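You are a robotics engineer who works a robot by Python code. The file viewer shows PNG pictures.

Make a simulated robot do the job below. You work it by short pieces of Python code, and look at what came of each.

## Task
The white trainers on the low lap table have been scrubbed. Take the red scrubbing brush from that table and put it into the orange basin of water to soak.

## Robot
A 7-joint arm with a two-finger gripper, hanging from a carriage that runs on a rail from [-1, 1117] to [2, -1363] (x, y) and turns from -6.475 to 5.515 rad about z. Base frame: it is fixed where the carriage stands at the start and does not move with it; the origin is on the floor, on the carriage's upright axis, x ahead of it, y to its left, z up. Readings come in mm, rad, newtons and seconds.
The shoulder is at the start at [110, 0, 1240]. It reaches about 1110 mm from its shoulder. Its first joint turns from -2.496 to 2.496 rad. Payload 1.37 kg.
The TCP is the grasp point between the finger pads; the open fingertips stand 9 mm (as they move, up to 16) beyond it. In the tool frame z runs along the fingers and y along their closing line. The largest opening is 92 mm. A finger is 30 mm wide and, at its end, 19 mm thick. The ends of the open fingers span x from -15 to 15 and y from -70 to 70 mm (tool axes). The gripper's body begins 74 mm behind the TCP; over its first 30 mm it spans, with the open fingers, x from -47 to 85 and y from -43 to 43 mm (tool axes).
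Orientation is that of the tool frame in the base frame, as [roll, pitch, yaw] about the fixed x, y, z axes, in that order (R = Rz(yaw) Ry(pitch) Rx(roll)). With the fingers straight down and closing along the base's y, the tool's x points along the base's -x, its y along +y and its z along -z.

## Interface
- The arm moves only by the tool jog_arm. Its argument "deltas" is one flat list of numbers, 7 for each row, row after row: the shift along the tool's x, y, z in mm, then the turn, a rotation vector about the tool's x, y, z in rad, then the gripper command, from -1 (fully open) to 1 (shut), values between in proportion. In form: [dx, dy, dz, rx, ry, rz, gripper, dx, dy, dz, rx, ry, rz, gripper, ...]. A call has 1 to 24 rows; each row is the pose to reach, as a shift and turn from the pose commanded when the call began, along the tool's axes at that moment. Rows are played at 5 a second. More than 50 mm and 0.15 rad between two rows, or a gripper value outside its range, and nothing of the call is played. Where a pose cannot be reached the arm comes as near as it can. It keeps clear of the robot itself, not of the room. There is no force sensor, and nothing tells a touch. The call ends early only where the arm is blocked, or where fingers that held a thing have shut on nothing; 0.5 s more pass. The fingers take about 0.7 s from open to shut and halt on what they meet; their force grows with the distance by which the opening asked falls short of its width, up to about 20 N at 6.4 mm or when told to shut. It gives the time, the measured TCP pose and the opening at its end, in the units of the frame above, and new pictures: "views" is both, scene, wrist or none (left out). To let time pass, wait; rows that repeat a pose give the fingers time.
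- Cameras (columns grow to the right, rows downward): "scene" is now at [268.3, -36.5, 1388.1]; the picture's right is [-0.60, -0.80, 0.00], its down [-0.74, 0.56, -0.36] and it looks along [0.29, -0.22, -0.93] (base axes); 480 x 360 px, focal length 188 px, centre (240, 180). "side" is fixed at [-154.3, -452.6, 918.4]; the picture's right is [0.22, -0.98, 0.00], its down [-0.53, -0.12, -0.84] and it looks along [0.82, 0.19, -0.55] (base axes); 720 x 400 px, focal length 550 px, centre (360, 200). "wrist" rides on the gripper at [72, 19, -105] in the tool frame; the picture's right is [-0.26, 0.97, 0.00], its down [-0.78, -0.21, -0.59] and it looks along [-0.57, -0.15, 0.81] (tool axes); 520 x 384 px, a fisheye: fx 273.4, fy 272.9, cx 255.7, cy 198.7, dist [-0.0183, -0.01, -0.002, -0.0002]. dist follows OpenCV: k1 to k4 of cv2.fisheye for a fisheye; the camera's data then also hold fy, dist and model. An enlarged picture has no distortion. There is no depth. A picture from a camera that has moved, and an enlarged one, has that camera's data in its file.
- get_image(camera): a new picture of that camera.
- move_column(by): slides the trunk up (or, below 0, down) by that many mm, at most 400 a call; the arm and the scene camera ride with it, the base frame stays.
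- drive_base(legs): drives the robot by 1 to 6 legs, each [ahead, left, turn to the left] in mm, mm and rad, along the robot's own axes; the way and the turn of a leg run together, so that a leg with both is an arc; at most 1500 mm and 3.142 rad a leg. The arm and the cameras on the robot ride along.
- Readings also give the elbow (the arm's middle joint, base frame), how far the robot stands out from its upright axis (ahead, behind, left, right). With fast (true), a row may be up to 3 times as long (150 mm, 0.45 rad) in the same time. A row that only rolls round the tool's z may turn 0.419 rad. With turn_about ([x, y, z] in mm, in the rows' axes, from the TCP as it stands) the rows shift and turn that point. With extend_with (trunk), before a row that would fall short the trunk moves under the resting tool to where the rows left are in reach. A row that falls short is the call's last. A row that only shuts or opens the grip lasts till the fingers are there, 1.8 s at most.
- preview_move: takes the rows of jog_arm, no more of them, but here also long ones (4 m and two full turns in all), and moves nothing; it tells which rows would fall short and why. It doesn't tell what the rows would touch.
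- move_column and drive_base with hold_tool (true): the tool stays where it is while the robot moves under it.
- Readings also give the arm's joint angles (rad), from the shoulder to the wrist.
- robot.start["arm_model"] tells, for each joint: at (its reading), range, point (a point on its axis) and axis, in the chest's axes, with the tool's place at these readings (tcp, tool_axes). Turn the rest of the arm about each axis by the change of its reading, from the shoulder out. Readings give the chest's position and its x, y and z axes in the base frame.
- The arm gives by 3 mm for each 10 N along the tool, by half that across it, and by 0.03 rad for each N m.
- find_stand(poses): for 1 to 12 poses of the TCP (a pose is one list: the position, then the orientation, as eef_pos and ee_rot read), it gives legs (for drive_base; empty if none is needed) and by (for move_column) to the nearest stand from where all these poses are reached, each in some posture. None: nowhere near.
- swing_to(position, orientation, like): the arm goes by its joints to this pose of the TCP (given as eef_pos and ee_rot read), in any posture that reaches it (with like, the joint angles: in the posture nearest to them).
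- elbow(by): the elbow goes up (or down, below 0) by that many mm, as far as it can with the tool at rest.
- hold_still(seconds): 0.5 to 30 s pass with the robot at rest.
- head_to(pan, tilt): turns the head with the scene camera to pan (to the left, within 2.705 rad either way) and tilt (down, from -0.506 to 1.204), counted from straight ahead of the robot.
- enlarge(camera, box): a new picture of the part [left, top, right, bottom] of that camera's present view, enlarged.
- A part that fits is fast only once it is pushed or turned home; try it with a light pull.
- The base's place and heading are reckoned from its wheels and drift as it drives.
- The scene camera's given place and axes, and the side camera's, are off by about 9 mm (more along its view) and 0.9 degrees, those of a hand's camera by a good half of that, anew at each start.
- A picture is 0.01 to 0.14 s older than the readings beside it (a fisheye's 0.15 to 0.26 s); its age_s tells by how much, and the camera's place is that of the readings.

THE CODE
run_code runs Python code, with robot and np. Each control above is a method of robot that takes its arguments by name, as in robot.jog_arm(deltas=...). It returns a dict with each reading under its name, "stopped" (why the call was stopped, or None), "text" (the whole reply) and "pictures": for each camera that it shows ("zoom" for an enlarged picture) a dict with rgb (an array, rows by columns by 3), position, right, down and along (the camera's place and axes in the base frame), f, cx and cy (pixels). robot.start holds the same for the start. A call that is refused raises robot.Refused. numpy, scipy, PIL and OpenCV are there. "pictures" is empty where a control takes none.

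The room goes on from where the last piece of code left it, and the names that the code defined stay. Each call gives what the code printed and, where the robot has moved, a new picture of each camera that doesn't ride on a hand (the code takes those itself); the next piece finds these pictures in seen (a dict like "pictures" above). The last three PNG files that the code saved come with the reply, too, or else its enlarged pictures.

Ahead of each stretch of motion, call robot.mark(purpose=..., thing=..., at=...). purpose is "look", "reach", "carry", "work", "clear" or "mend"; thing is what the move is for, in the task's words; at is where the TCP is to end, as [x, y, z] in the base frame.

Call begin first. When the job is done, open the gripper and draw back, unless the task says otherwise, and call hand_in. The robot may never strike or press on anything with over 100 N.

Request:
begin()

```text
The code runs in /workdir/runs/start0.
clock: 0.0
eef_pos: [476.1, -180.2, 588.8]
ee_rot: [3.141, 0.001, 3.141]
gripper_width: 91.9
joint angles: [0.342, 0.047, 0.417, 0.531, 0.977, -0.686, 0.11]
elbow: [249.7, -202.9, 808.4]
trunk travel left (down, up): [-72.0, 509.0]
robot x, y, heading: [1.6, 1.9, -0.002]
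stands out: [534.0, 140.0, 100.0, 282.0]
chest position: [-0.7, -0.4, 1155.1]
chest axes: [[1.0, 0.0, 0.0], [0.0, 1.0, 0.0], [0.0, 0.0, 1.0]]
head pan, tilt: [-0.648, 1.201]
at 0 s; pictures: scene, side
```

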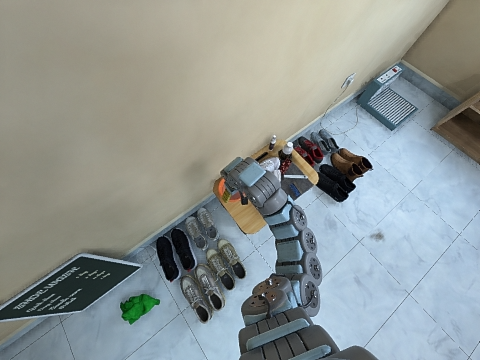

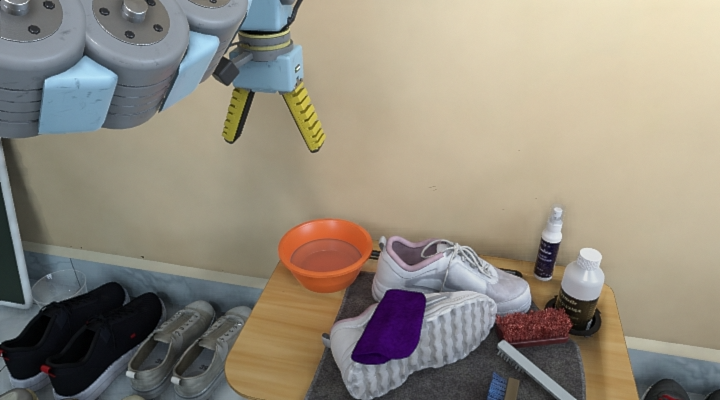

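```python
from PIL import Image
print(robot.start.keys())
print(robot.start['text'])
print(robot.start['arm_model'])
def save(p,name,s=1):
    im=Image.fromarray(p['rgb'])
    if s!=1: im=im.resize((int(im.width*s),int(im.height*s)),Image.LANCZOS)
    im.save(name)
def info(p): return {k:v for k,v in p.items() if k!='rgb'}
for k,p in robot.start['pictures'].items(): print(k,info(p))
z1=robot.enlarge(camera='side',box=[440,240,660,400])['pictures']['zoom']; save(z1,'z1.png');print(info(z1),z1['rgb'].shape)
z2=robot.enlarge(camera='scene',box=[200,120,340,240])['pictures']['zoom']; save(z2,'z2.png');print(info(z2),z2['rgb'].shape)
w0=robot.get_image(camera='wrist')['pictures']['wrist']; save(w0,'w0.png',2);print(info(w0))
```

```text
dict_keys(['stopped', 'text', 'clock', 'eef_pos', 'ee_rot', 'gripper_width', 'joint angles', 'elbow', 'trunk travel left (down, up)', 'robot x, y, heading', 'stands out', 'chest position', 'chest axes', 'head pan, tilt', 'pictures', 'arm_model'])
clock: 0.0
eef_pos: [476.1, -180.2, 588.8]
ee_rot: [3.141, 0.001, 3.141]
gripper_width: 91.9
joint angles: [0.342, 0.047, 0.417, 0.531, 0.977, -0.686, 0.11]
elbow: [249.7, -202.9, 808.4]
trunk travel left (down, up): [-72.0, 509.0]
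robot x, y, heading: [1.6, 1.9, -0.002]
stands out: [534.0, 140.0, 100.0, 282.0]
chest position: [-0.7, -0.4, 1155.1]
chest axes: [[1.0, 0.0, 0.0], [0.0, 1.0, 0.0], [0.0, 0.0, 1.0]]
head pan, tilt: [-0.648, 1.201]
{'at': [0.34243, 0.04765, 0.41644, 0.53023, 0.97773, -0.68661, 0.11048], 'range': [[-2.46091, 2.46091], [-0.41888, 0.64577], [-0.62832, 0.62832], [-0.29671, 0.64577], [-2.86234, 2.86234], [-0.68068, 0.68068], [-3.00197, 3.00197]], 'point': [[110.0, 0.0, 85.0], [119.1, -3.3, -136.0], [127.4, -35.5, -265.2], [253.4, -205.2, -347.9], [313.2, -198.6, -315.9], [476.0, -180.4, -353.5], [476.0, -180.5, -413.5]], 'axis': [[0.0, 0.0, -1.0], [-1.0076, -2.8257, 0.0], [-1.8647, 0.6649, -0.2844], [-1.3002, -2.3933, 2.9295], [0.8775, 0.098, 0.4695], [0.3323, -2.9815, 0.0012], [-0.0004, -0.0004, -1.0]], 'slides': [False, False, False, False, False, False, False], 'tcp': [475.9, -180.5, -566.5], 'tool_axes': [[-1.0, -0.0005, 0.0004], [-0.0005, 1.0, -0.0004], [-0.0004, -0.0004, -1.0]]}
scene {'position': array([ 268.3,  -36.5, 1388.1]), 'right': array([-0.6033, -0.7975,  0.    ]), 'down': array([-0.7433,  0.5623, -0.3624]), 'along': array([ 0.289 , -0.2186, -0.932 ]), 'f': 187.7, 'cx': 240.0, 'cy': 180.0, 'age_s': 0.03}
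wrist {'position': array([ 404.5, -162.3,  693.4]), 'right': array([ 0.2608,  0.9654, -0.0021]), 'down': array([ 0.7801, -0.2094,  0.5896]), 'along': array([ 0.5688, -0.1554, -0.8077]), 'f': 273.4, 'cx': 255.7, 'cy': 198.7, 'fy': 272.9, 'dist': array([-0.0183, -0.01  , -0.002 , -0.0002]), 'model': 'fisheye', 'age_s': 0.193}
side {'position': array([-154.3, -452.6,  918.4]), 'right': array([ 0.2218, -0.9751,  0.    ]), 'down': array([-0.5315, -0.1209, -0.8384]), 'along': array([ 0.8175,  0.1859, -0.5451]), 'f': 549.5, 'cx': 360.0, 'cy': 200.0, 'age_s': 0.044}
{'position': array([-154.3, -452.6,  918.4]), 'right': array([ 0.2218, -0.9751,  0.    ]), 'down': array([-0.5315, -0.1209, -0.8384]), 'along': array([ 0.8175,  0.1859, -0.5451]), 'f': 1373.7, 'cx': -115.0, 'cy': -100.0, 'age_s': 0.044} (400, 720, 3)
{'position': array([ 268.3,  -36.5, 1388.1]), 'right': array([-0.6033, -0.7975,  0.    ]), 'down': array([-0.7433,  0.5623, -0.3624]), 'along': array([ 0.289 , -0.2186, -0.932 ]), 'f': 563.2, 'cx': 150.0, 'cy': 180.0, 'age_s': 0.03} (360, 480, 3)
{'position': array([ 404.5, -162.3,  693.4]), 'right': array([ 0.2608,  0.9654, -0.0021]), 'down': array([ 0.7801, -0.2094,  0.5896]), 'along': array([ 0.5688, -0.1554, -0.8077]), 'f': 273.4, 'cx': 255.7, 'cy': 198.7, 'fy': 272.9, 'dist': array([-0.0183, -0.01  , -0.002 , -0.0002]), 'model': 'fisheye', 'age_s': 0.193}
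at 0 s; pictures: z1.png, z2.png, w0.png
```

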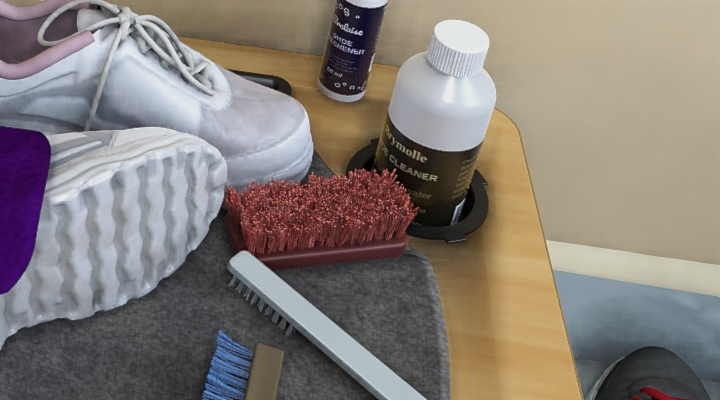

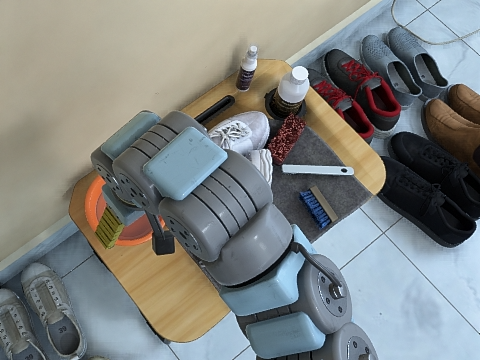

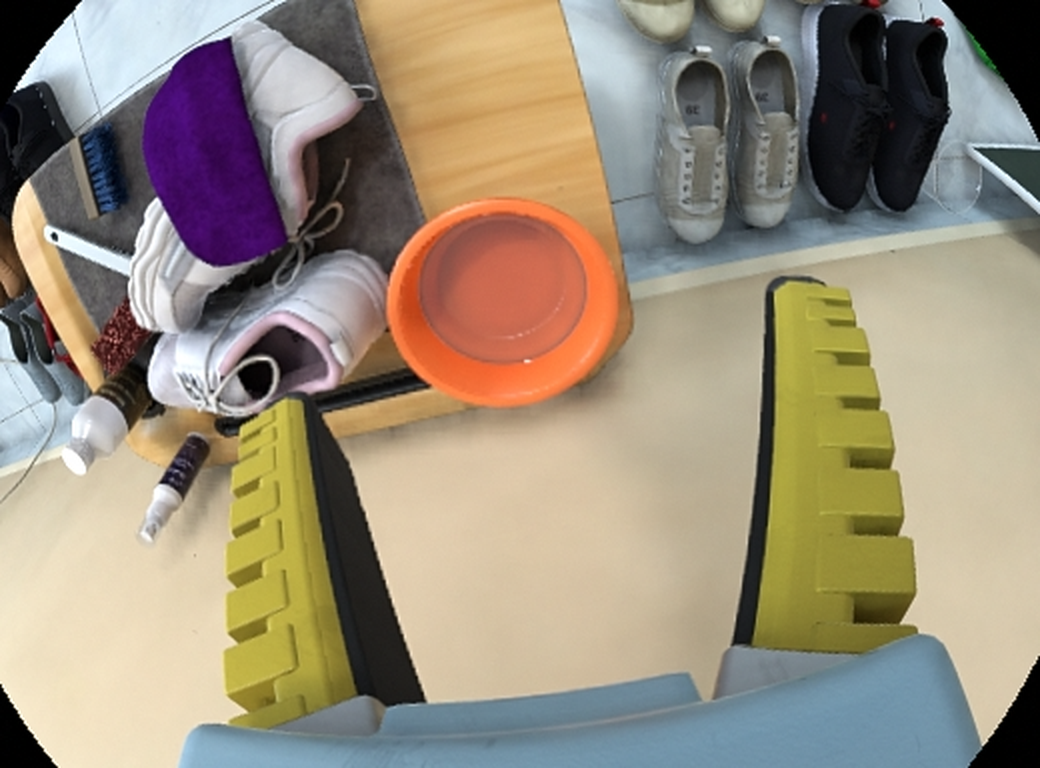

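```python
z3=robot.enlarge(camera='scene',box=[258,135,318,195])['pictures']['zoom']; save(z3,'z3.png',2);print(info(z3),z3['rgb'].shape)
z4=robot.enlarge(camera='side',box=[480,285,600,365])['pictures']['zoom']; save(z4,'z4.png',1.5);print(info(z4),z4['rgb'].shape)
z5=robot.enlarge(camera='side',box=[260,205,400,305])['pictures']['zoom']; save(z5,'z5.png',1.5);print(info(z5),z5['rgb'].shape)
```

```text
{'position': array([ 268.3,  -36.5, 1388.1]), 'right': array([-0.6033, -0.7975,  0.    ]), 'down': array([-0.7433,  0.5623, -0.3624]), 'along': array([ 0.289 , -0.2186, -0.932 ]), 'f': 1126.5, 'cx': -48.0, 'cy': 270.0, 'age_s': 0.03} (360, 480, 3)
{'position': array([-154.3, -452.6,  918.4]), 'right': array([ 0.2218, -0.9751,  0.    ]), 'down': array([-0.5315, -0.1209, -0.8384]), 'along': array([ 0.8175,  0.1859, -0.5451]), 'f': 2747.5, 'cx': -540.0, 'cy': -425.0, 'age_s': 0.044} (400, 720, 3)
{'position': array([-154.3, -452.6,  918.4]), 'right': array([ 0.2218, -0.9751,  0.    ]), 'down': array([-0.5315, -0.1209, -0.8384]), 'along': array([ 0.8175,  0.1859, -0.5451]), 'f': 2198.0, 'cx': 480.0, 'cy': -20.0, 'age_s': 0.044} (400, 720, 3)
at 0 s; pictures: z3.png, z4.png, z5.png
```

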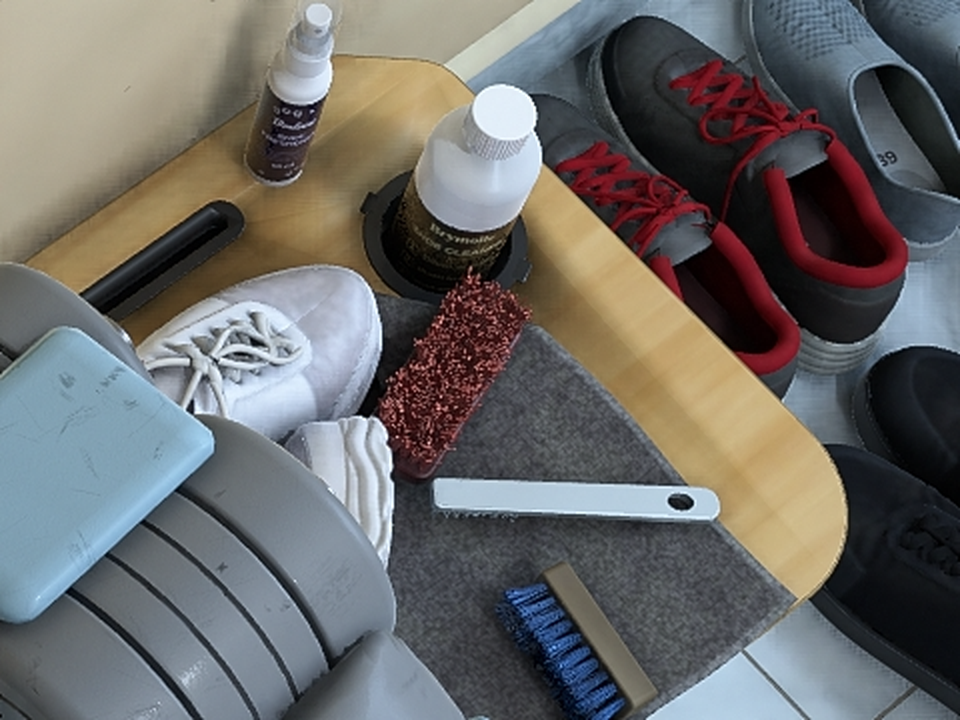

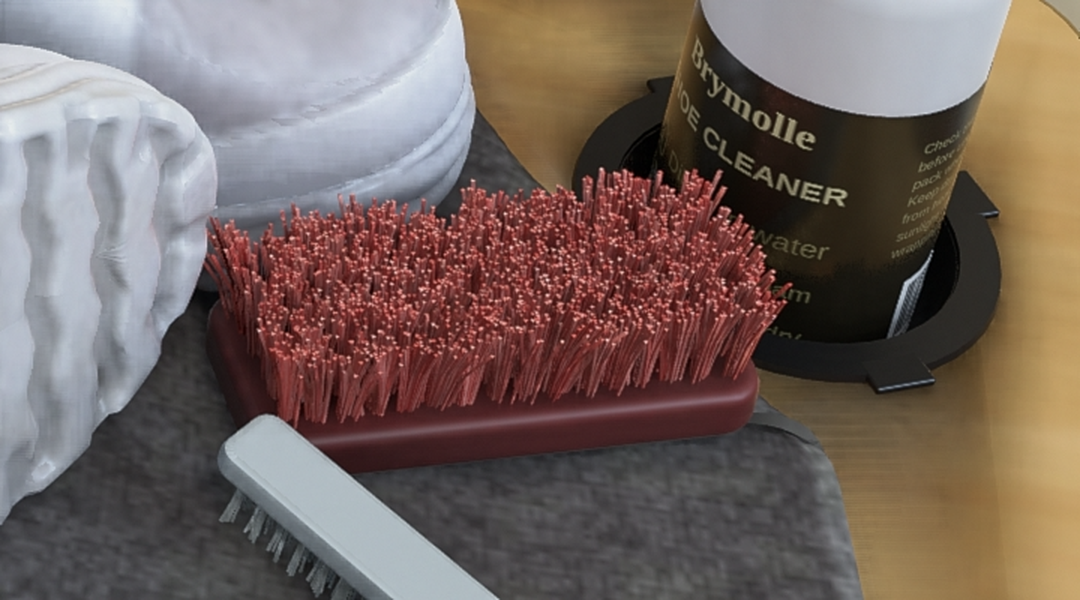

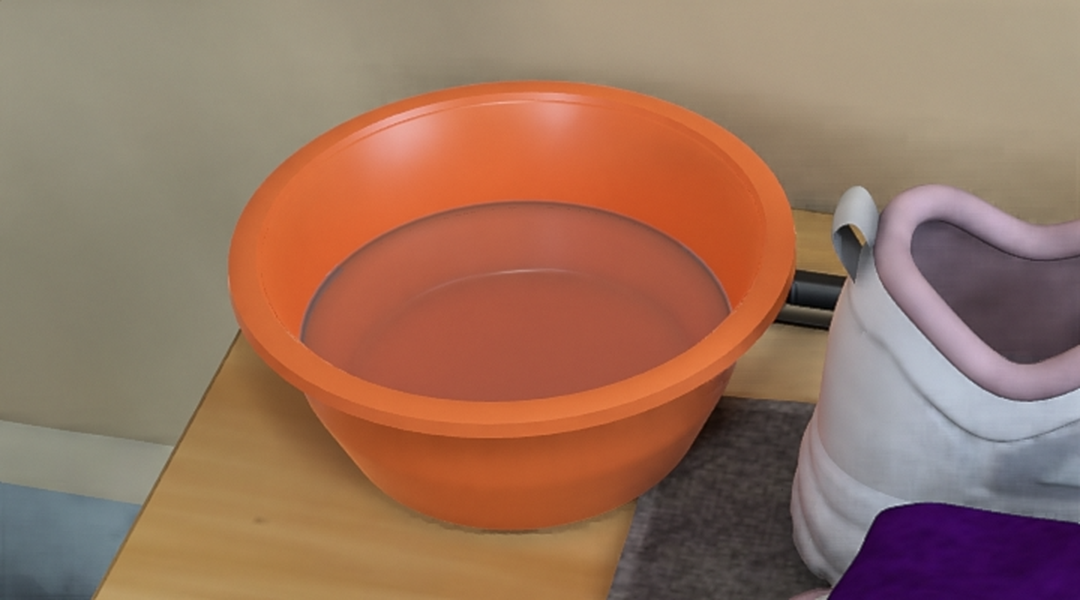

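```python
import cv2
from scipy.spatial.transform import Rotation as Rot
np.set_printoptions(precision=3,suppress=True)
S=robot.start['pictures']; side=S['side']; scene=S['scene']
def ray(p,u,v):
    if p.get('model')=='fisheye':
        K=np.array([[p['f'],0,p['cx']],[0,p['fy'],p['cy']],[0,0,1]])
        x,y=cv2.fisheye.undistortPoints(np.array([[[u,v]]],float),K,np.array(p['dist'],float))[0,0]
    else:
        x,y=(u-p['cx'])/p['f'],(v-p['cy'])/p['f']
    d=x*np.array(p['right'])+y*np.array(p['down'])+np.array(p['along'])
    return np.array(p['position'],float),d/np.linalg.norm(d)
def proj(p,P):
    P=np.atleast_2d(P)-p['position']
    c=np.stack([P@p['right'],P@p['down'],P@p['along']],1)
    if p.get('model')=='fisheye':
        r=np.hypot(c[:,0],c[:,1]); th=np.arctan2(r,c[:,2]); k=p['dist']
        td=th*(1+k[0]*th**2+k[1]*th**4+k[2]*th**6+k[3]*th**8)
        return np.stack([p['f']*td*c[:,0]/r+p['cx'],p['fy']*td*c[:,1]/r+p['cy']],1)
    return np.stack([p['f']*c[:,0]/c[:,2]+p['cx'],p['f']*c[:,1]/c[:,2]+p['cy']],1)
def tri(*rs):
    A=np.zeros((3,3));b=np.zeros(3)
    for o,d in rs:
        M=np.eye(3)-np.outer(d,d);A+=M;b+=M@o
    P=np.linalg.solve(A,b)
    return P,[round(float(np.linalg.norm(np.cross(P-o,d))),1) for o,d in rs]
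def atz(r,z):
    o,d=r; return o+d*(z-o[2])/d[2]
print('cap',tri(ray(z3,252,55.5),ray(z1,461,36)), tri(ray(z3,252,55.5),ray(z1,461,36),ray(w0,36.5,231)))
print('grey tip',tri(ray(z3,217,247),ray(z4,243/1.5,433/1.5)))
print('grey hole',tri(ray(z3,340,250.5),ray(w0,27,118)))
print('spray',tri(ray(z3,159,7),ray(side,558,209)),tri(ray(z3,159,7),ray(side,558,209),ray(w0,73,268)))
print('blue',tri(ray(z3,277.5,284.5),ray(z1,270,347)),tri(ray(z3,277.5,284.5),ray(z1,270,347),ray(w0,46.5,108)))
print('red bristle corner far right',tri(ray(z3,236,136),ray(z4,718/1.5,175/1.5)))
print('red bristle corner near right',tri(ray(z3,266,156),ray(z4,788/1.5,288/1.5)))
print('mat corner',tri(ray(z3,268,163),ray(z4,815/1.5,437/1.5)))
print('holder tab',tri(ray(z3,265,134),ray(z4,905/1.5,385/1.5)))
print('basin water centre',tri(ray(w0,251.5,144.5),ray(z5,517/1.5,330/1.5)))
print('basin rim centre',tri(ray(w0,251.5,151),ray(z5,513/1.5,250/1.5)))
```

```text
cap (array([ 580.726, -657.414,  383.528]), [4.7, 4.7]) (array([ 572.167, -653.606,  398.097]), [5.5, 10.0, 7.9])
grey tip (array([ 461.362, -533.628,  282.239]), [2.4, 2.4])
grey hole (array([ 376.905, -630.266,  293.356]), [2.8, 2.8])
spray (array([ 677.627, -612.278,  397.867]), [3.8, 3.8]) (array([ 669.119, -609.567,  411.405]), [4.5, 9.5, 8.2])
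blue (array([ 390.615, -552.13 ,  289.72 ]), [2.4, 2.4]) (array([ 385.519, -550.511,  299.348]), [5.0, 4.1, 3.9])
red bristle corner far right (array([ 543.629, -630.148,  297.08 ]), [3.2, 3.2])
red bristle corner near right (array([ 505.448, -638.33 ,  302.535]), [1.6, 1.6])
mat corner (array([ 505.399, -653.388,  263.829]), [3.7, 3.7])
holder tab (array([ 535.517, -678.343,  254.921]), [5.7, 5.7])
basin water centre (array([ 585.034, -220.197,  285.852]), [1.8, 1.8])
basin rim centre (array([ 582.669, -219.724,  317.219]), [2.9, 2.9])
at 0 s; pictures: none, as the robot has not moved
```

```python
from PIL import ImageDraw
def ortho(p,z,x0,x1,y0,y1,s=3,step=20):
    # up = +x, left = +y
    xs=np.arange(x1,x0,-1/s); ys=np.arange(y1,y0,-1/s)
    X,Y=np.meshgrid(xs,ys,indexing='ij')
    uv=proj(p,np.stack([X.ravel(),Y.ravel(),np.full(X.size,z)],1)).astype(np.float32)
    im=cv2.remap(p['rgb'],uv[:,0].reshape(X.shape),uv[:,1].reshape(X.shape),cv2.INTER_CUBIC)
    im=Image.fromarray(im);d=ImageDraw.Draw(im,'RGBA')
    for x in range(int(np.ceil(x0/step)*step),int(x1),step):
        d.line([(0,(x1-x)*s),(im.width,(x1-x)*s)],fill=(0,255,0,70));d.text((2,(x1-x)*s),str(x),fill=(255,255,0))
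    for y in range(int(np.ceil(y0/step)*step),int(y1),step):
        d.line([((y1-y)*s,0),((y1-y)*s,im.height)],fill=(0,255,0,70));d.text(((y1-y)*s,2),str(y),fill=(255,255,0))
    return im
ortho(z3,290,380,660,-740,-440).save('o1.png')
for nm,(u,v) in dict(nearL=(262,470),nearR=(750,428),nearmid=(350,474),farL=(208,340)).items():
    print(nm,atz(ray(z4,u/1.5,v/1.5),265))
from scipy.optimize import least_squares
def circfit(P):
    A=np.c_[2*P[:,0],2*P[:,1],np.ones(len(P))]; c=np.linalg.lstsq(A,(P[:,:2]**2).sum(1),rcond=None)[0]
    r=np.sqrt(c[2]+c[0]**2+c[1]**2); return c[:2],r,np.std(np.hypot(P[:,0]-c[0],P[:,1]-c[1]))
rs=[(229,272),(260,190),(350,122),(530,81),(680,108),(770,175),(796,240),(760,325),(650,395),(500,424),(350,396),(260,335)]
rw=[(387,305),(412,240),(500,198),(580,228),(618,300),(585,372),(505,407),(425,380)]
for z in (310,320,330,340):
    print(z,circfit(np.array([atz(ray(z5,u/1.5,v/1.5),z) for u,v in rs])),circfit(np.array([atz(ray(w0,u/2,v/2),z) for u,v in rw])))
z6=robot.enlarge(camera='side',box=[180,20,380,170])['pictures']['zoom']; save(z6,'z6.png',1.5)
print(proj(z6,[[476.1,-180.2,588.8],[476.1,-180.2+55,579.8],[476.1,-180.2-55,579.8]])*1.5)
z7=robot.enlarge(camera='side',box=[300,190,660,400])['pictures']['zoom']; save(z7,'z7.png',1.5)
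```

```text
nearL [ 466.838 -537.606  265.   ]
nearR [ 500.975 -636.528  265.   ]
nearmid [ 469.759 -555.256  265.   ]
farL [ 501.091 -526.057  265.   ]
310 (array([ 599.08 , -217.996]), np.float64(83.7229339689399), np.float64(0.7934626298109982)) (array([ 592.507, -222.058]), np.float64(91.82158633267365), np.float64(1.188157031160999))
320 (array([ 586.697, -221.852]), np.float64(82.34681736852646), np.float64(0.7804208377364504)) (array([ 587.604, -220.5  ]), np.float64(89.42665711168469), np.float64(1.1571670199152113))
330 (array([ 574.314, -225.708]), np.float64(80.97070076811653), np.float64(0.767379045661941)) (array([ 582.7  , -218.941]), np.float64(87.03172789069704), np.float64(1.1261770086694183))
340 (array([ 561.931, -229.565]), np.float64(79.59458416770889), np.float64(0.754337253587419)) (array([ 577.796, -217.382]), np.float64(84.63679866970962), np.float64(1.0951869974236232))
[[489.149 449.834]
 [341.582 457.796]
 [645.706 490.036]]
at 0 s; pictures: o1.png, z6.png, z7.png
```

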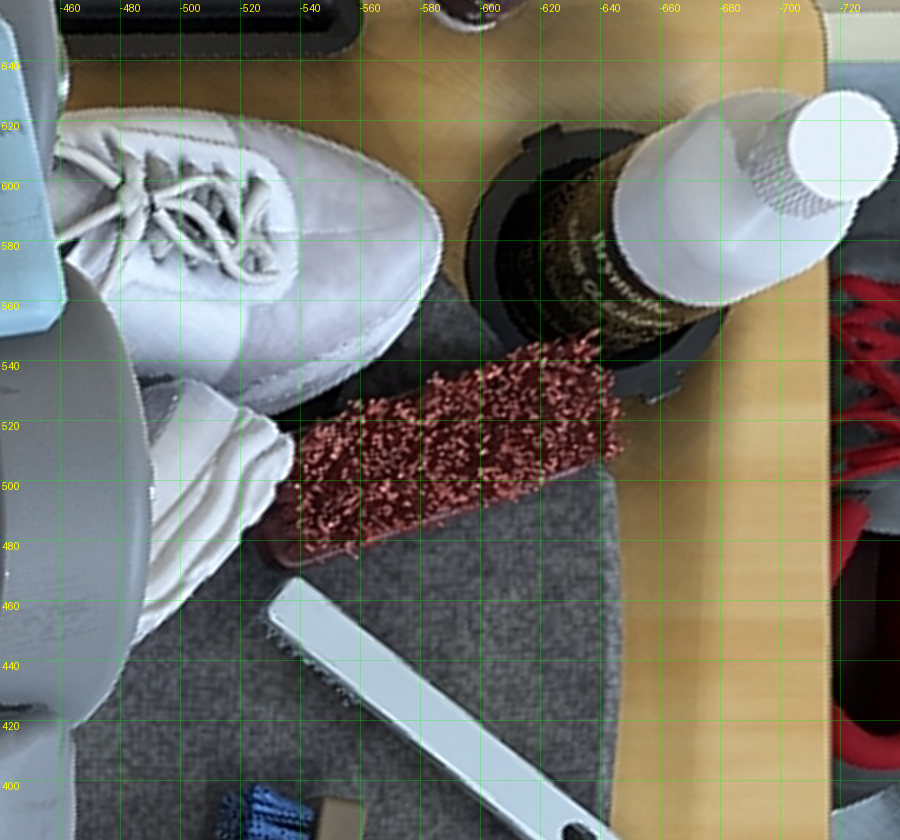

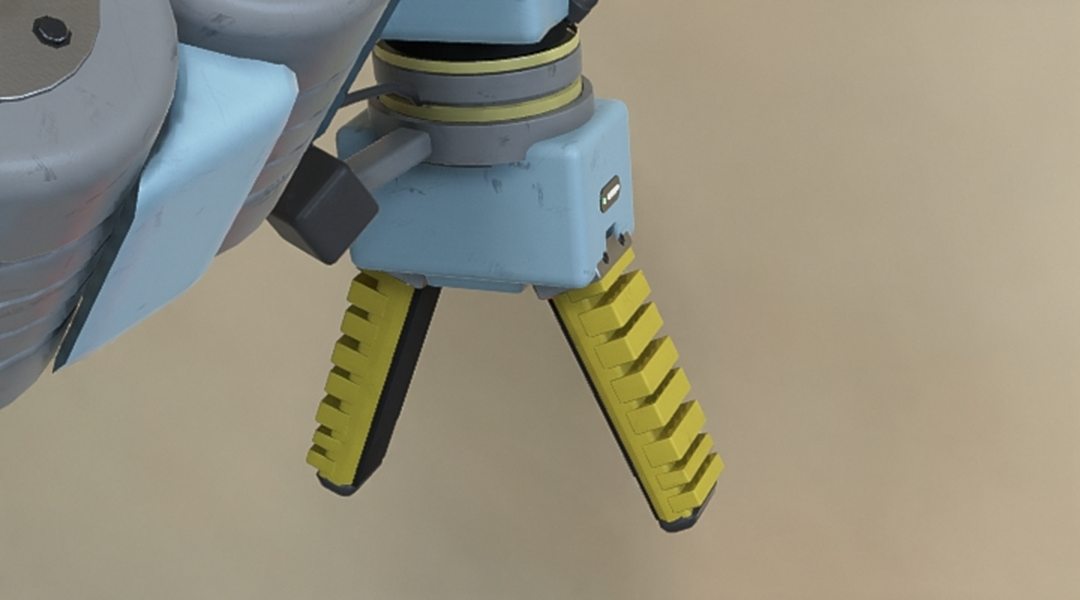

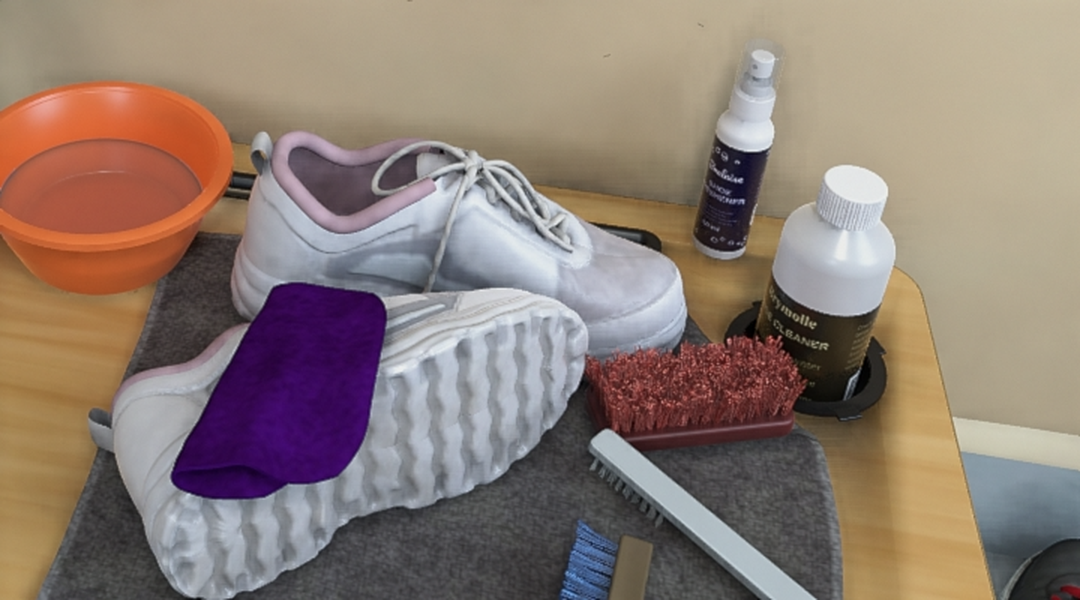

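```python
u=np.array([0.326,-0.945,0]);u/=np.linalg.norm(u);n=np.array([-u[1],u[0],0]);Z=np.array([0,0,1.])
def Rtool(xdir,tilt=0,roll=0):
    x=np.array(xdir,float);x/=np.linalg.norm(x);z=-Z;y=np.cross(z,x)
    return Rot.from_matrix(np.c_[x,y,z])*Rot.from_rotvec([0,tilt,0])*Rot.from_rotvec([roll,0,0])
def pose(p,R): return [float(a) for a in list(p)+list(R.as_euler('xyz'))]
G=np.array([513,-602,280.]);B=np.array([583,-221,290.])
for nm,R in (('cam -y',Rtool(u,0.12)),('cam +y',Rtool(-u,0))):
    print(nm,R.as_matrix())
    for ps in ([pose(G,R)],[pose(G,R),pose(G+[0,0,150],R)],[pose(G,R),pose(G+[0,0,150],R),pose(B,R),pose(B+[0,0,140],R)]):
        r=robot.find_stand(poses=ps);print(r['text'])
```

```text
cam -y [[ 0.324 -0.945  0.039]
 [-0.939 -0.326 -0.113]
 [ 0.12  -0.    -0.993]]
legs: [[0.6, -523.9, 0.0]]
by: 0.0
legs: [[0.6, -523.9, 0.0]]
by: 0.0
legs: None
by: None
cam +y [[-0.326  0.945  0.   ]
 [ 0.945  0.326  0.   ]
 [ 0.     0.    -1.   ]]
legs: None
by: None
legs: None
by: None
legs: None
by: None
at 0 s; pictures: scene, side
```

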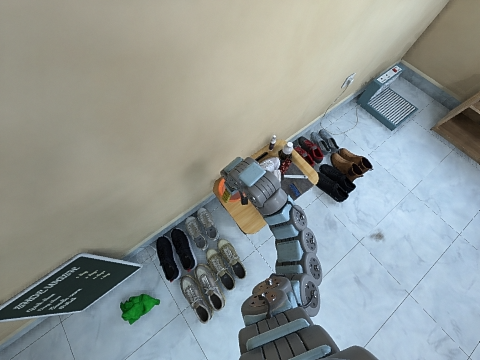

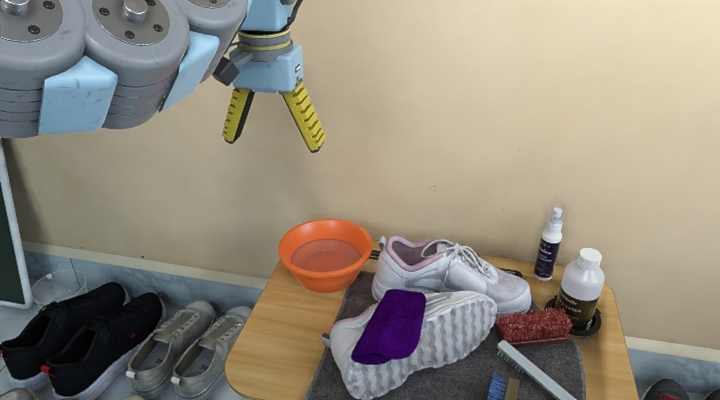

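```python
AM=robot.start['arm_model'];q0=np.array(AM['at']);rng=np.array(AM['range']);PT=np.array(AM['point']);AX=np.array(AM['axis'])
T0=np.array(AM['tcp']);R0=np.array(AM['tool_axes']).T
def fk(q,pts=False):
    R=np.eye(3);t=np.zeros(3);P=[]
    for i in range(7):
        P.append(R@PT[i]+t)
        Ri=Rot.from_rotvec(AX[i]*(q[i]-q0[i])).as_matrix()
        t=R@(PT[i]-Ri@PT[i])+t;R=R@Ri
    if pts: return np.array(P+[R@T0+t])
    return R@T0+t,R@R0
def ik(p,R,chest,hd=0,qi=None,m=0.0,wq=1.0):
    C=Rot.from_euler('z',hd).as_matrix();pc=C.T@(np.array(p)-chest);Rc=C.T@R.as_matrix()
    qi=q0 if qi is None else qi
    lo,hi=rng[:,0]+m,rng[:,1]-m
    qs=np.clip(qi,lo+1e-4,hi-1e-4)
    def f(q):
        a,b=fk(q);return np.r_[a-pc,200*Rot.from_matrix(b@Rc.T).as_rotvec(),wq*(q-qi)]
    s=least_squares(f,qs,bounds=(lo,hi));return s.x,np.linalg.norm(s.fun[:3]),np.linalg.norm(s.fun[3:6])/200
print(fk(np.zeros(7),True),fk(np.zeros(7))[1])
rs_=np.random.default_rng(0)
def ikall(p,R,chest,hd=0,N=6):
    out=[ik(p,R,chest,hd,None,wq=.1)]+[ik(p,R,chest,hd,rs_.uniform(rng[:,0],rng[:,1])*.7,wq=.1) for _ in range(N)]
    return out
for nm,P,R in (('G',G,Rtool(u,0.12)),('G0',G,Rtool(u,0)),('B',B,Rtool(u,.12))):
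    for cy in (-200,-400,-600):
        q,e,er=ik(P,R,np.array([0,cy,1085.]),wq=.1);print(nm,cy,q,round(e,1),round(er,3))
```

```text
[[ 110.       0.      85.   ]
 [ 119.68    -0.053 -136.   ]
 [ 119.714  -27.595 -266.537]
 [ 281.803  -27.623 -425.409]
 [ 281.744  -27.673 -493.553]
 [ 171.64   -27.598 -620.541]
 [ 171.648  -27.673 -680.541]
 [ 171.59   -27.605 -833.541]] [[-1.  0. -0.]
 [ 0.  1.  0.]
 [ 0.  0. -1.]]
G -200 [ 0.56   0.091  0.093  0.255  0.083 -0.315 -2.526] 116.2 0.261
G -400 [ 0.202  0.061  0.091  0.255  0.073 -0.338 -2.16 ] 50.1 0.129
G -600 [-0.29   0.049  0.091  0.255  0.06  -0.359 -1.663] 29.8 0.085
G0 -200 [ 0.589  0.097  0.091  0.255  0.132 -0.337 -2.572] 121.5 0.313
G0 -400 [ 0.268  0.068  0.088  0.254  0.156 -0.357 -2.258] 55.7 0.16
G0 -600 [-0.193  0.054  0.085  0.254  0.166 -0.364 -1.8  ] 32.3 0.096
B -200 [-0.223  0.074  0.093  0.255  0.056 -0.355 -1.737] 58.8 0.165
B -400 [-0.621  0.086  0.093  0.255  0.053 -0.361 -1.346] 79.4 0.228
B -600 [-0.91   0.11   0.094  0.255  0.053 -0.347 -1.066] 140.2 0.376
at 0 s; pictures: none, as the robot has not moved
```

```python
def fs(ps):
    r=robot.find_stand(poses=ps);return r['legs'],r['by']
for t in (0,0.06,0.12,0.2):
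    for ro in (-0.1,0,0.1):
        R=Rtool(u,t,ro);print('G',t,ro,R.as_matrix()[:,2],fs([pose(G,R)]))
for yaw in (-2.4,-1.8,-1.24,-0.6,0):
    R=Rtool([np.cos(yaw),np.sin(yaw),0],0.12);print('B',yaw,fs([pose(B,R)]),fs([pose(B+[0,0,140],R)]))
```

```text
G 0 -0.1 [-0.094 -0.033 -0.995] (None, None)
G 0 0 [ 0. -0. -1.] (None, None)
G 0 0.1 [ 0.094  0.033 -0.995] ([[0.6, -523.9, 0.0]], 0.0)
G 0.06 -0.1 [-0.075 -0.089 -0.993] (None, None)
G 0.06 0 [ 0.02  -0.057 -0.998] ([[0.7, -598.9, 0.0]], 0.0)
G 0.06 0.1 [ 0.114 -0.024 -0.993] ([[0.6, -523.9, 0.0]], 0.0)
G 0.12 -0.1 [-0.056 -0.145 -0.988] (None, None)
G 0.12 0 [ 0.039 -0.113 -0.993] ([[0.6, -523.9, 0.0]], 0.0)
G 0.12 0.1 [ 0.133 -0.08  -0.988] ([[0.6, -523.9, 0.0]], 0.0)
G 0.2 -0.1 [-0.03  -0.219 -0.975] (None, None)
G 0.2 0 [ 0.065 -0.188 -0.98 ] ([[0.6, -523.9, 0.0]], 0.0)
G 0.2 0.1 [ 0.159 -0.154 -0.975] ([[0.5, -448.9, 0.0]], 0.0)
B -2.4 (None, None) ([[0.1, -73.9, 0.0]], 0.0)
B -1.8 (None, None) ([[0.1, -73.9, 0.0]], 0.0)
B -1.24 (None, None) ([[0.1, -73.9, 0.0]], 0.0)
B -0.6 (None, None) ([[0.1, -73.9, 0.0]], 0.0)
B 0 (None, None) ([[0.1, -73.9, 0.0]], 0.0)
at 0 s; pictures: scene, side
```

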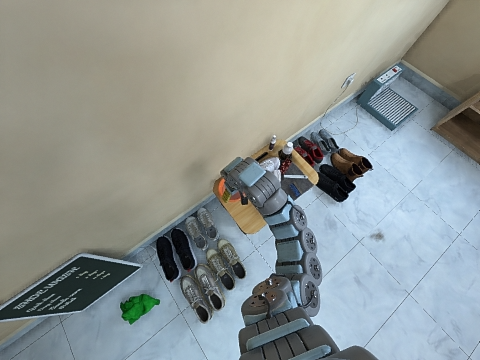

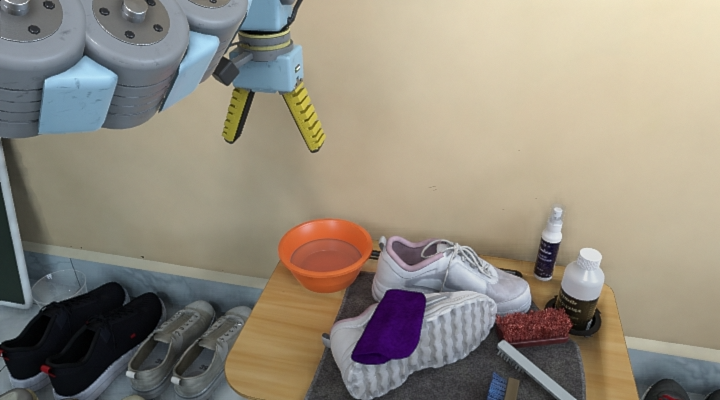

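```python
def lean(R,a): return Rot.from_rotvec([0,-a,0])*R   # fingertips toward +x
for a in (0.1,0.2,0.3,0.4,0.5):
    R=lean(Rtool(u,0.1),a);print(a,R.as_matrix()[:,2],[fs([pose([583,-221,z],R)]) for z in (280,300,320)])
for x in (200,400,513,583):
    lo,hi=50,450
    for i in range(7):
        z=(lo+hi)/2
        if fs([pose([x,0,z],Rtool([-1,0,0]))])[0] is None: lo=z
        else: hi=z
    print(x,hi,fs([pose([x,0,hi],Rtool([-1,0,0]))]))
def rows_to(poses,p0,Rc):
    out=[]
    for p,R,g in poses:
        out+=list(Rc.inv().apply(np.array(p)-p0))+list((Rc.inv()*R).as_rotvec())+[g]
    return [float(a) for a in out]
p0=np.array(robot.start['eef_pos']);Rc=Rot.from_euler('xyz',robot.start['ee_rot'])
print(robot.preview_move(deltas=rows_to([([583,-221,z],Rc,-1) for z in (450,400,360,340,320,300,280)],p0,Rc))['text'])
print(robot.preview_move(deltas=rows_to([([583,0,z],Rc,-1) for z in (450,400,360,340,320,300,280)],p0,Rc))['text'])
```

```text
0.1 [ 0.132 -0.094 -0.987] [(None, None), (None, None), ([[0.1, -73.9, 0.0]], 0.0)]
0.2 [ 0.23  -0.094 -0.969] [(None, None), ([[0.2, -223.9, 0.0]], 0.0), ([[0.1, -73.9, 0.0]], 0.0)]
0.3 [ 0.325 -0.094 -0.941] [(None, None), ([[0.2, -148.9, 0.0]], 0.0), ([[0.1, -73.9, 0.0]], 0.0)]
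0.4 [ 0.417 -0.094 -0.904] [(None, None), ([[0.2, -148.9, 0.0]], 0.0), ([[0.1, -73.9, 0.0]], 0.0)]
0.5 [ 0.506 -0.094 -0.858] [(None, None), ([[0.2, -148.9, 0.0]], 0.0), ([[0.1, -73.9, 0.0]], 0.0)]
200 184.375 ([], 0.0)
400 231.25 ([], 0.0)
513 281.25 ([], 0.0)
583 325.0 ([], 0.0)
would fall short: row 4, 5, 6, 7 (row 4: the arm is stretched; short by 8.0 mm and 0.0 rad; no clear posture reaches the last pose from here; with extend_with the robot looks for a place from which the rows are in reach)
would fall short: row 7 (row 7: the arm is stretched; short by 22.0 mm and 0.0 rad; the last pose is in reach with the trunk moved by -50.0 mm; with extend_with the robot looks for a place from which the rows are in reach)
at 0 s; pictures: scene, side
```

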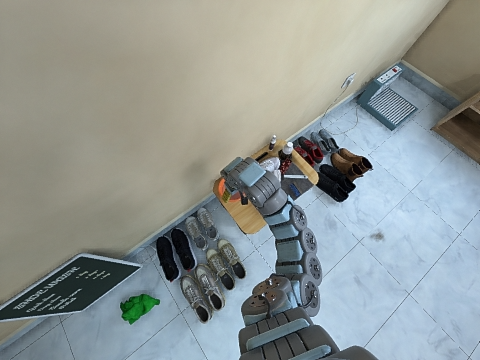

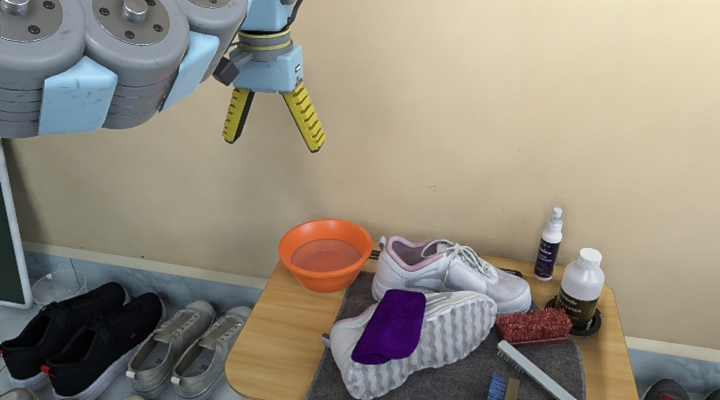

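```python
for cy in (-350,-380):
  sh=np.array([0,-cy,68.])
  for R in (Rtool(u,0.12,0.05),):
    path=[(G+[0,15,130]+sh,R,0),(G+[0,0,-15]+sh,R,0),(G+[0,15,150]+sh,R,0),(B+[0,0,140]+sh,R,0),(B+[0,0,-20]+sh,R,0)]
    print(cy,robot.preview_move(deltas=rows_to(path,p0,Rc))['text'])
```

```text
-350 every row is in reach
-380 every row is in reach
at 0 s; pictures: scene, side
```

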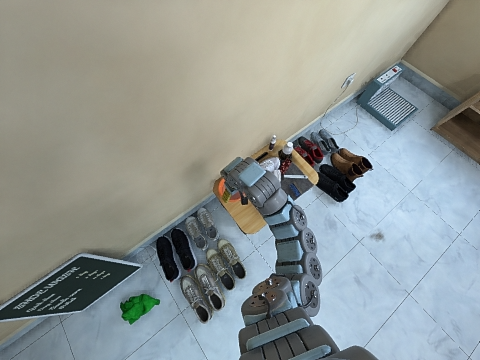

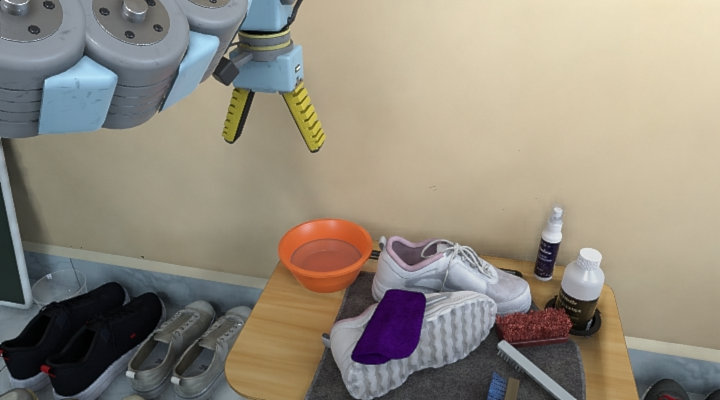

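```python
robot.mark(purpose='reach',thing='red scrubbing brush',at=[513,-602,280])
r=robot.drive_base(legs=[[0.4,-372,0]]);print(r['text']);sc1=r['pictures']['scene']
w1=robot.get_image(camera='wrist')['pictures']['wrist']
r=robot.move_column(by=-66);print(r['text'])
r=robot.get_image(camera='wrist');print(r['text']);w2=r['pictures']['wrist']
save(w1,'w1.png',2);save(w2,'w2.png',2);print(info(w1),info(w2))
```

```text
clock: 2.6
eef_pos: [475.1, -556.3, 587.5]
ee_rot: [-3.14, 0.001, 3.137]
gripper_width: 91.6
joint angles: [0.342, 0.047, 0.417, 0.531, 0.977, -0.686, 0.11]
elbow: [250.7, -578.5, 809.1]
trunk travel left (down, up): [-72.0, 509.0]
robot x, y, heading: [-1.7, -375.4, -0.001]
stands out: [534.0, 140.0, 100.0, 282.0]
chest position: [0.3, -374.6, 1153.3]
chest axes: [[1.0, -0.0042, 0.0], [0.0042, 1.0, -0.0002], [0.0, 0.0002, 1.0]]
head pan, tilt: [-0.648, 1.201]
clock: 4.0
eef_pos: [476.2, -555.3, 522.6]
ee_rot: [-3.14, 0.001, 3.137]
gripper_width: 91.6
joint angles: [0.346, 0.049, 0.415, 0.532, 0.979, -0.689, 0.112]
elbow: [250.7, -578.6, 742.2]
trunk travel left (down, up): [-6.0, 575.0]
robot x, y, heading: [-1.7, -375.9, -0.001]
stands out: [534.0, 140.0, 100.0, 282.0]
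chest position: [0.6, -374.1, 1087.5]
chest axes: [[1.0, -0.0041, 0.0001], [0.0041, 1.0, 0.0], [-0.0001, 0.0, 1.0]]
head pan, tilt: [-0.648, 1.201]
taken
{'position': array([ 405.1, -537.7,  693.1]), 'right': array([ 0.265,  0.964, -0.001]), 'down': array([ 0.78 , -0.213,  0.589]), 'along': array([ 0.567, -0.157, -0.808]), 'f': 273.4, 'cx': 255.7, 'cy': 198.7, 'fy': 272.9, 'dist': array([-0.018, -0.01 , -0.002, -0.   ]), 'model': 'fisheye', 'age_s': 0.211} {'position': array([ 403. , -536.5,  628.3]), 'right': array([ 0.266,  0.964, -0.001]), 'down': array([ 0.779, -0.214,  0.589]), 'along': array([ 0.568, -0.157, -0.808]), 'f': 273.4, 'cx': 255.7, 'cy': 198.7, 'fy': 272.9, 'dist': array([-0.018, -0.01 , -0.002, -0.   ]), 'model': 'fisheye', 'age_s': 0.188}
at 4 s; pictures: scene, side, w1.png, w2.png
```

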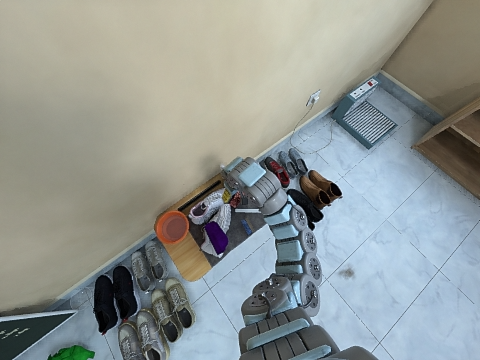

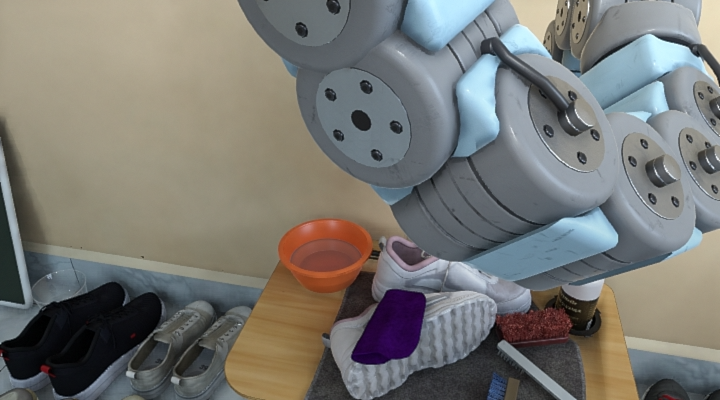

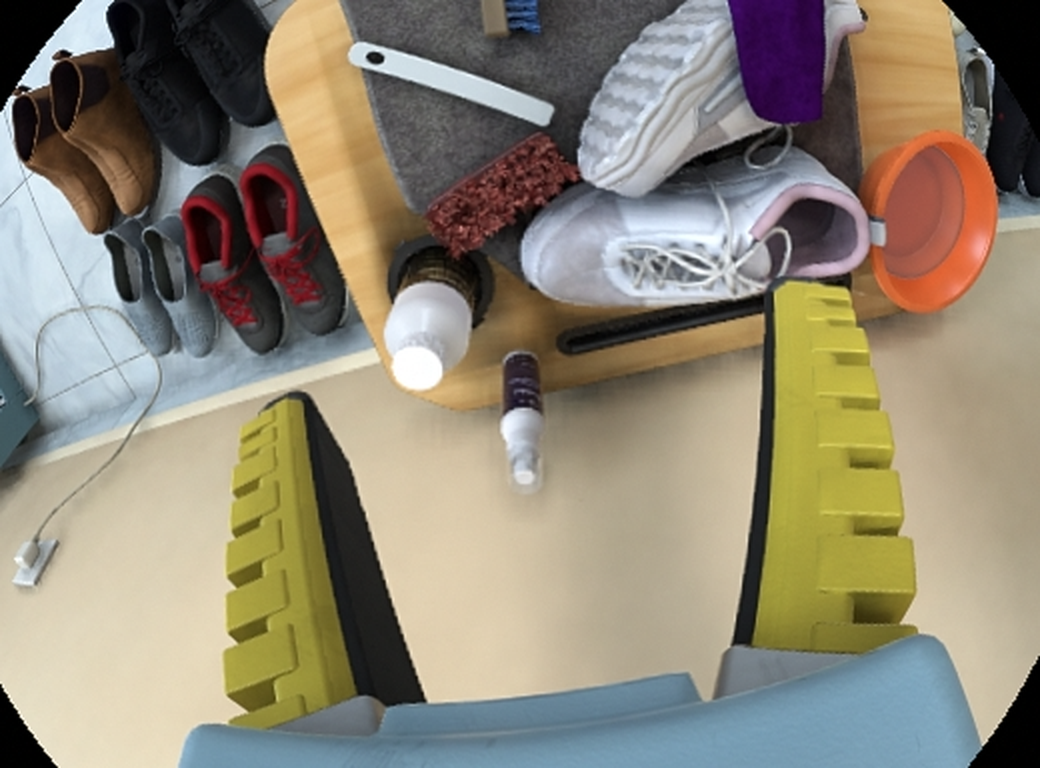

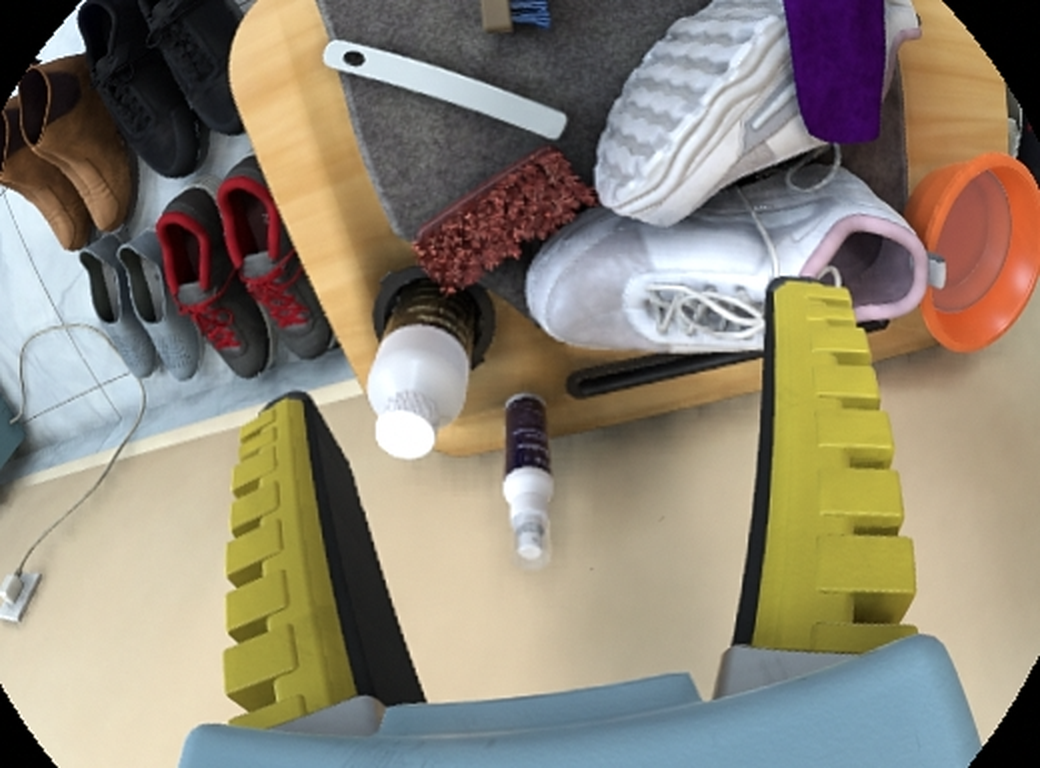

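```python
wz2=robot.enlarge(camera='wrist',box=[170,50,330,190])['pictures']['zoom'];save(wz2,'wz2.png',2);print(info(wz2))
print('cap',tri(ray(w0,36.5,231),ray(w1,417/2,369/2),ray(w2,405/2,435/2)))
print('hole',tri(ray(w0,27,118),ray(w1,375/2,58/2),ray(w2,353/2,59/2)))
print('spray',tri(ray(w0,73,268),ray(w1,524/2,477/2),ray(w2,531/2,550/2)))
print('blue',tri(ray(w0,46.5,108),ray(w1,495/2,33/2),ray(w2,497/2,28/2)))
rw1=[(940,131),(980,155),(997,215),(975,280),(925,312),(885,285),(872,200),(895,152)]
for z in (315,325,335):
    print(z,circfit(np.array([atz(ray(w1,a/2,b/2),z) for a,b in rw1])),circfit(np.array([atz(ray(w0,a/2,b/2),z) for a,b in rw])))
ortho(wz2,285,420,620,-700,-480,s=4).save('o2.png')
sz2=robot.enlarge(camera='scene',box=[145,180,255,260])['pictures']['zoom'];save(sz2,'sz2.png',2)
```

```text
{'position': array([ 403. , -536.5,  628.3]), 'right': array([ 0.266,  0.964, -0.001]), 'down': array([ 0.779, -0.214,  0.589]), 'along': array([ 0.568, -0.157, -0.808]), 'f': 762.6, 'cx': 279.7, 'cy': 515.1, 'age_s': 0.188}
cap (array([ 564.921, -640.684,  413.427]), [1.7, 1.6, 2.6])
hole (array([ 374.297, -627.681,  294.197]), [0.2, 1.7, 1.9])
spray (array([ 658.691, -596.905,  427.   ]), [1.9, 1.9, 2.9])
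blue (array([ 384.484, -541.812,  312.598]), [0.6, 2.2, 2.0])
315 (array([ 586.891, -190.131]), np.float64(89.19336856550646), np.float64(2.171899236675145)) (array([ 590.055, -221.279]), np.float64(90.62412172217859), np.float64(1.172662025538111))
325 (array([ 582.083, -199.324]), np.float64(86.83437971161743), np.float64(2.114456781327759)) (array([ 585.152, -219.72 ]), np.float64(88.22919250119233), np.float64(1.1416720142923222))
335 (array([ 577.275, -208.516]), np.float64(84.47539085772783), np.float64(2.0570143259804228)) (array([ 580.248, -218.162]), np.float64(85.83426328020266), np.float64(1.110682003046517))
at 4 s; pictures: wz2.png, o2.png, sz2.png
```

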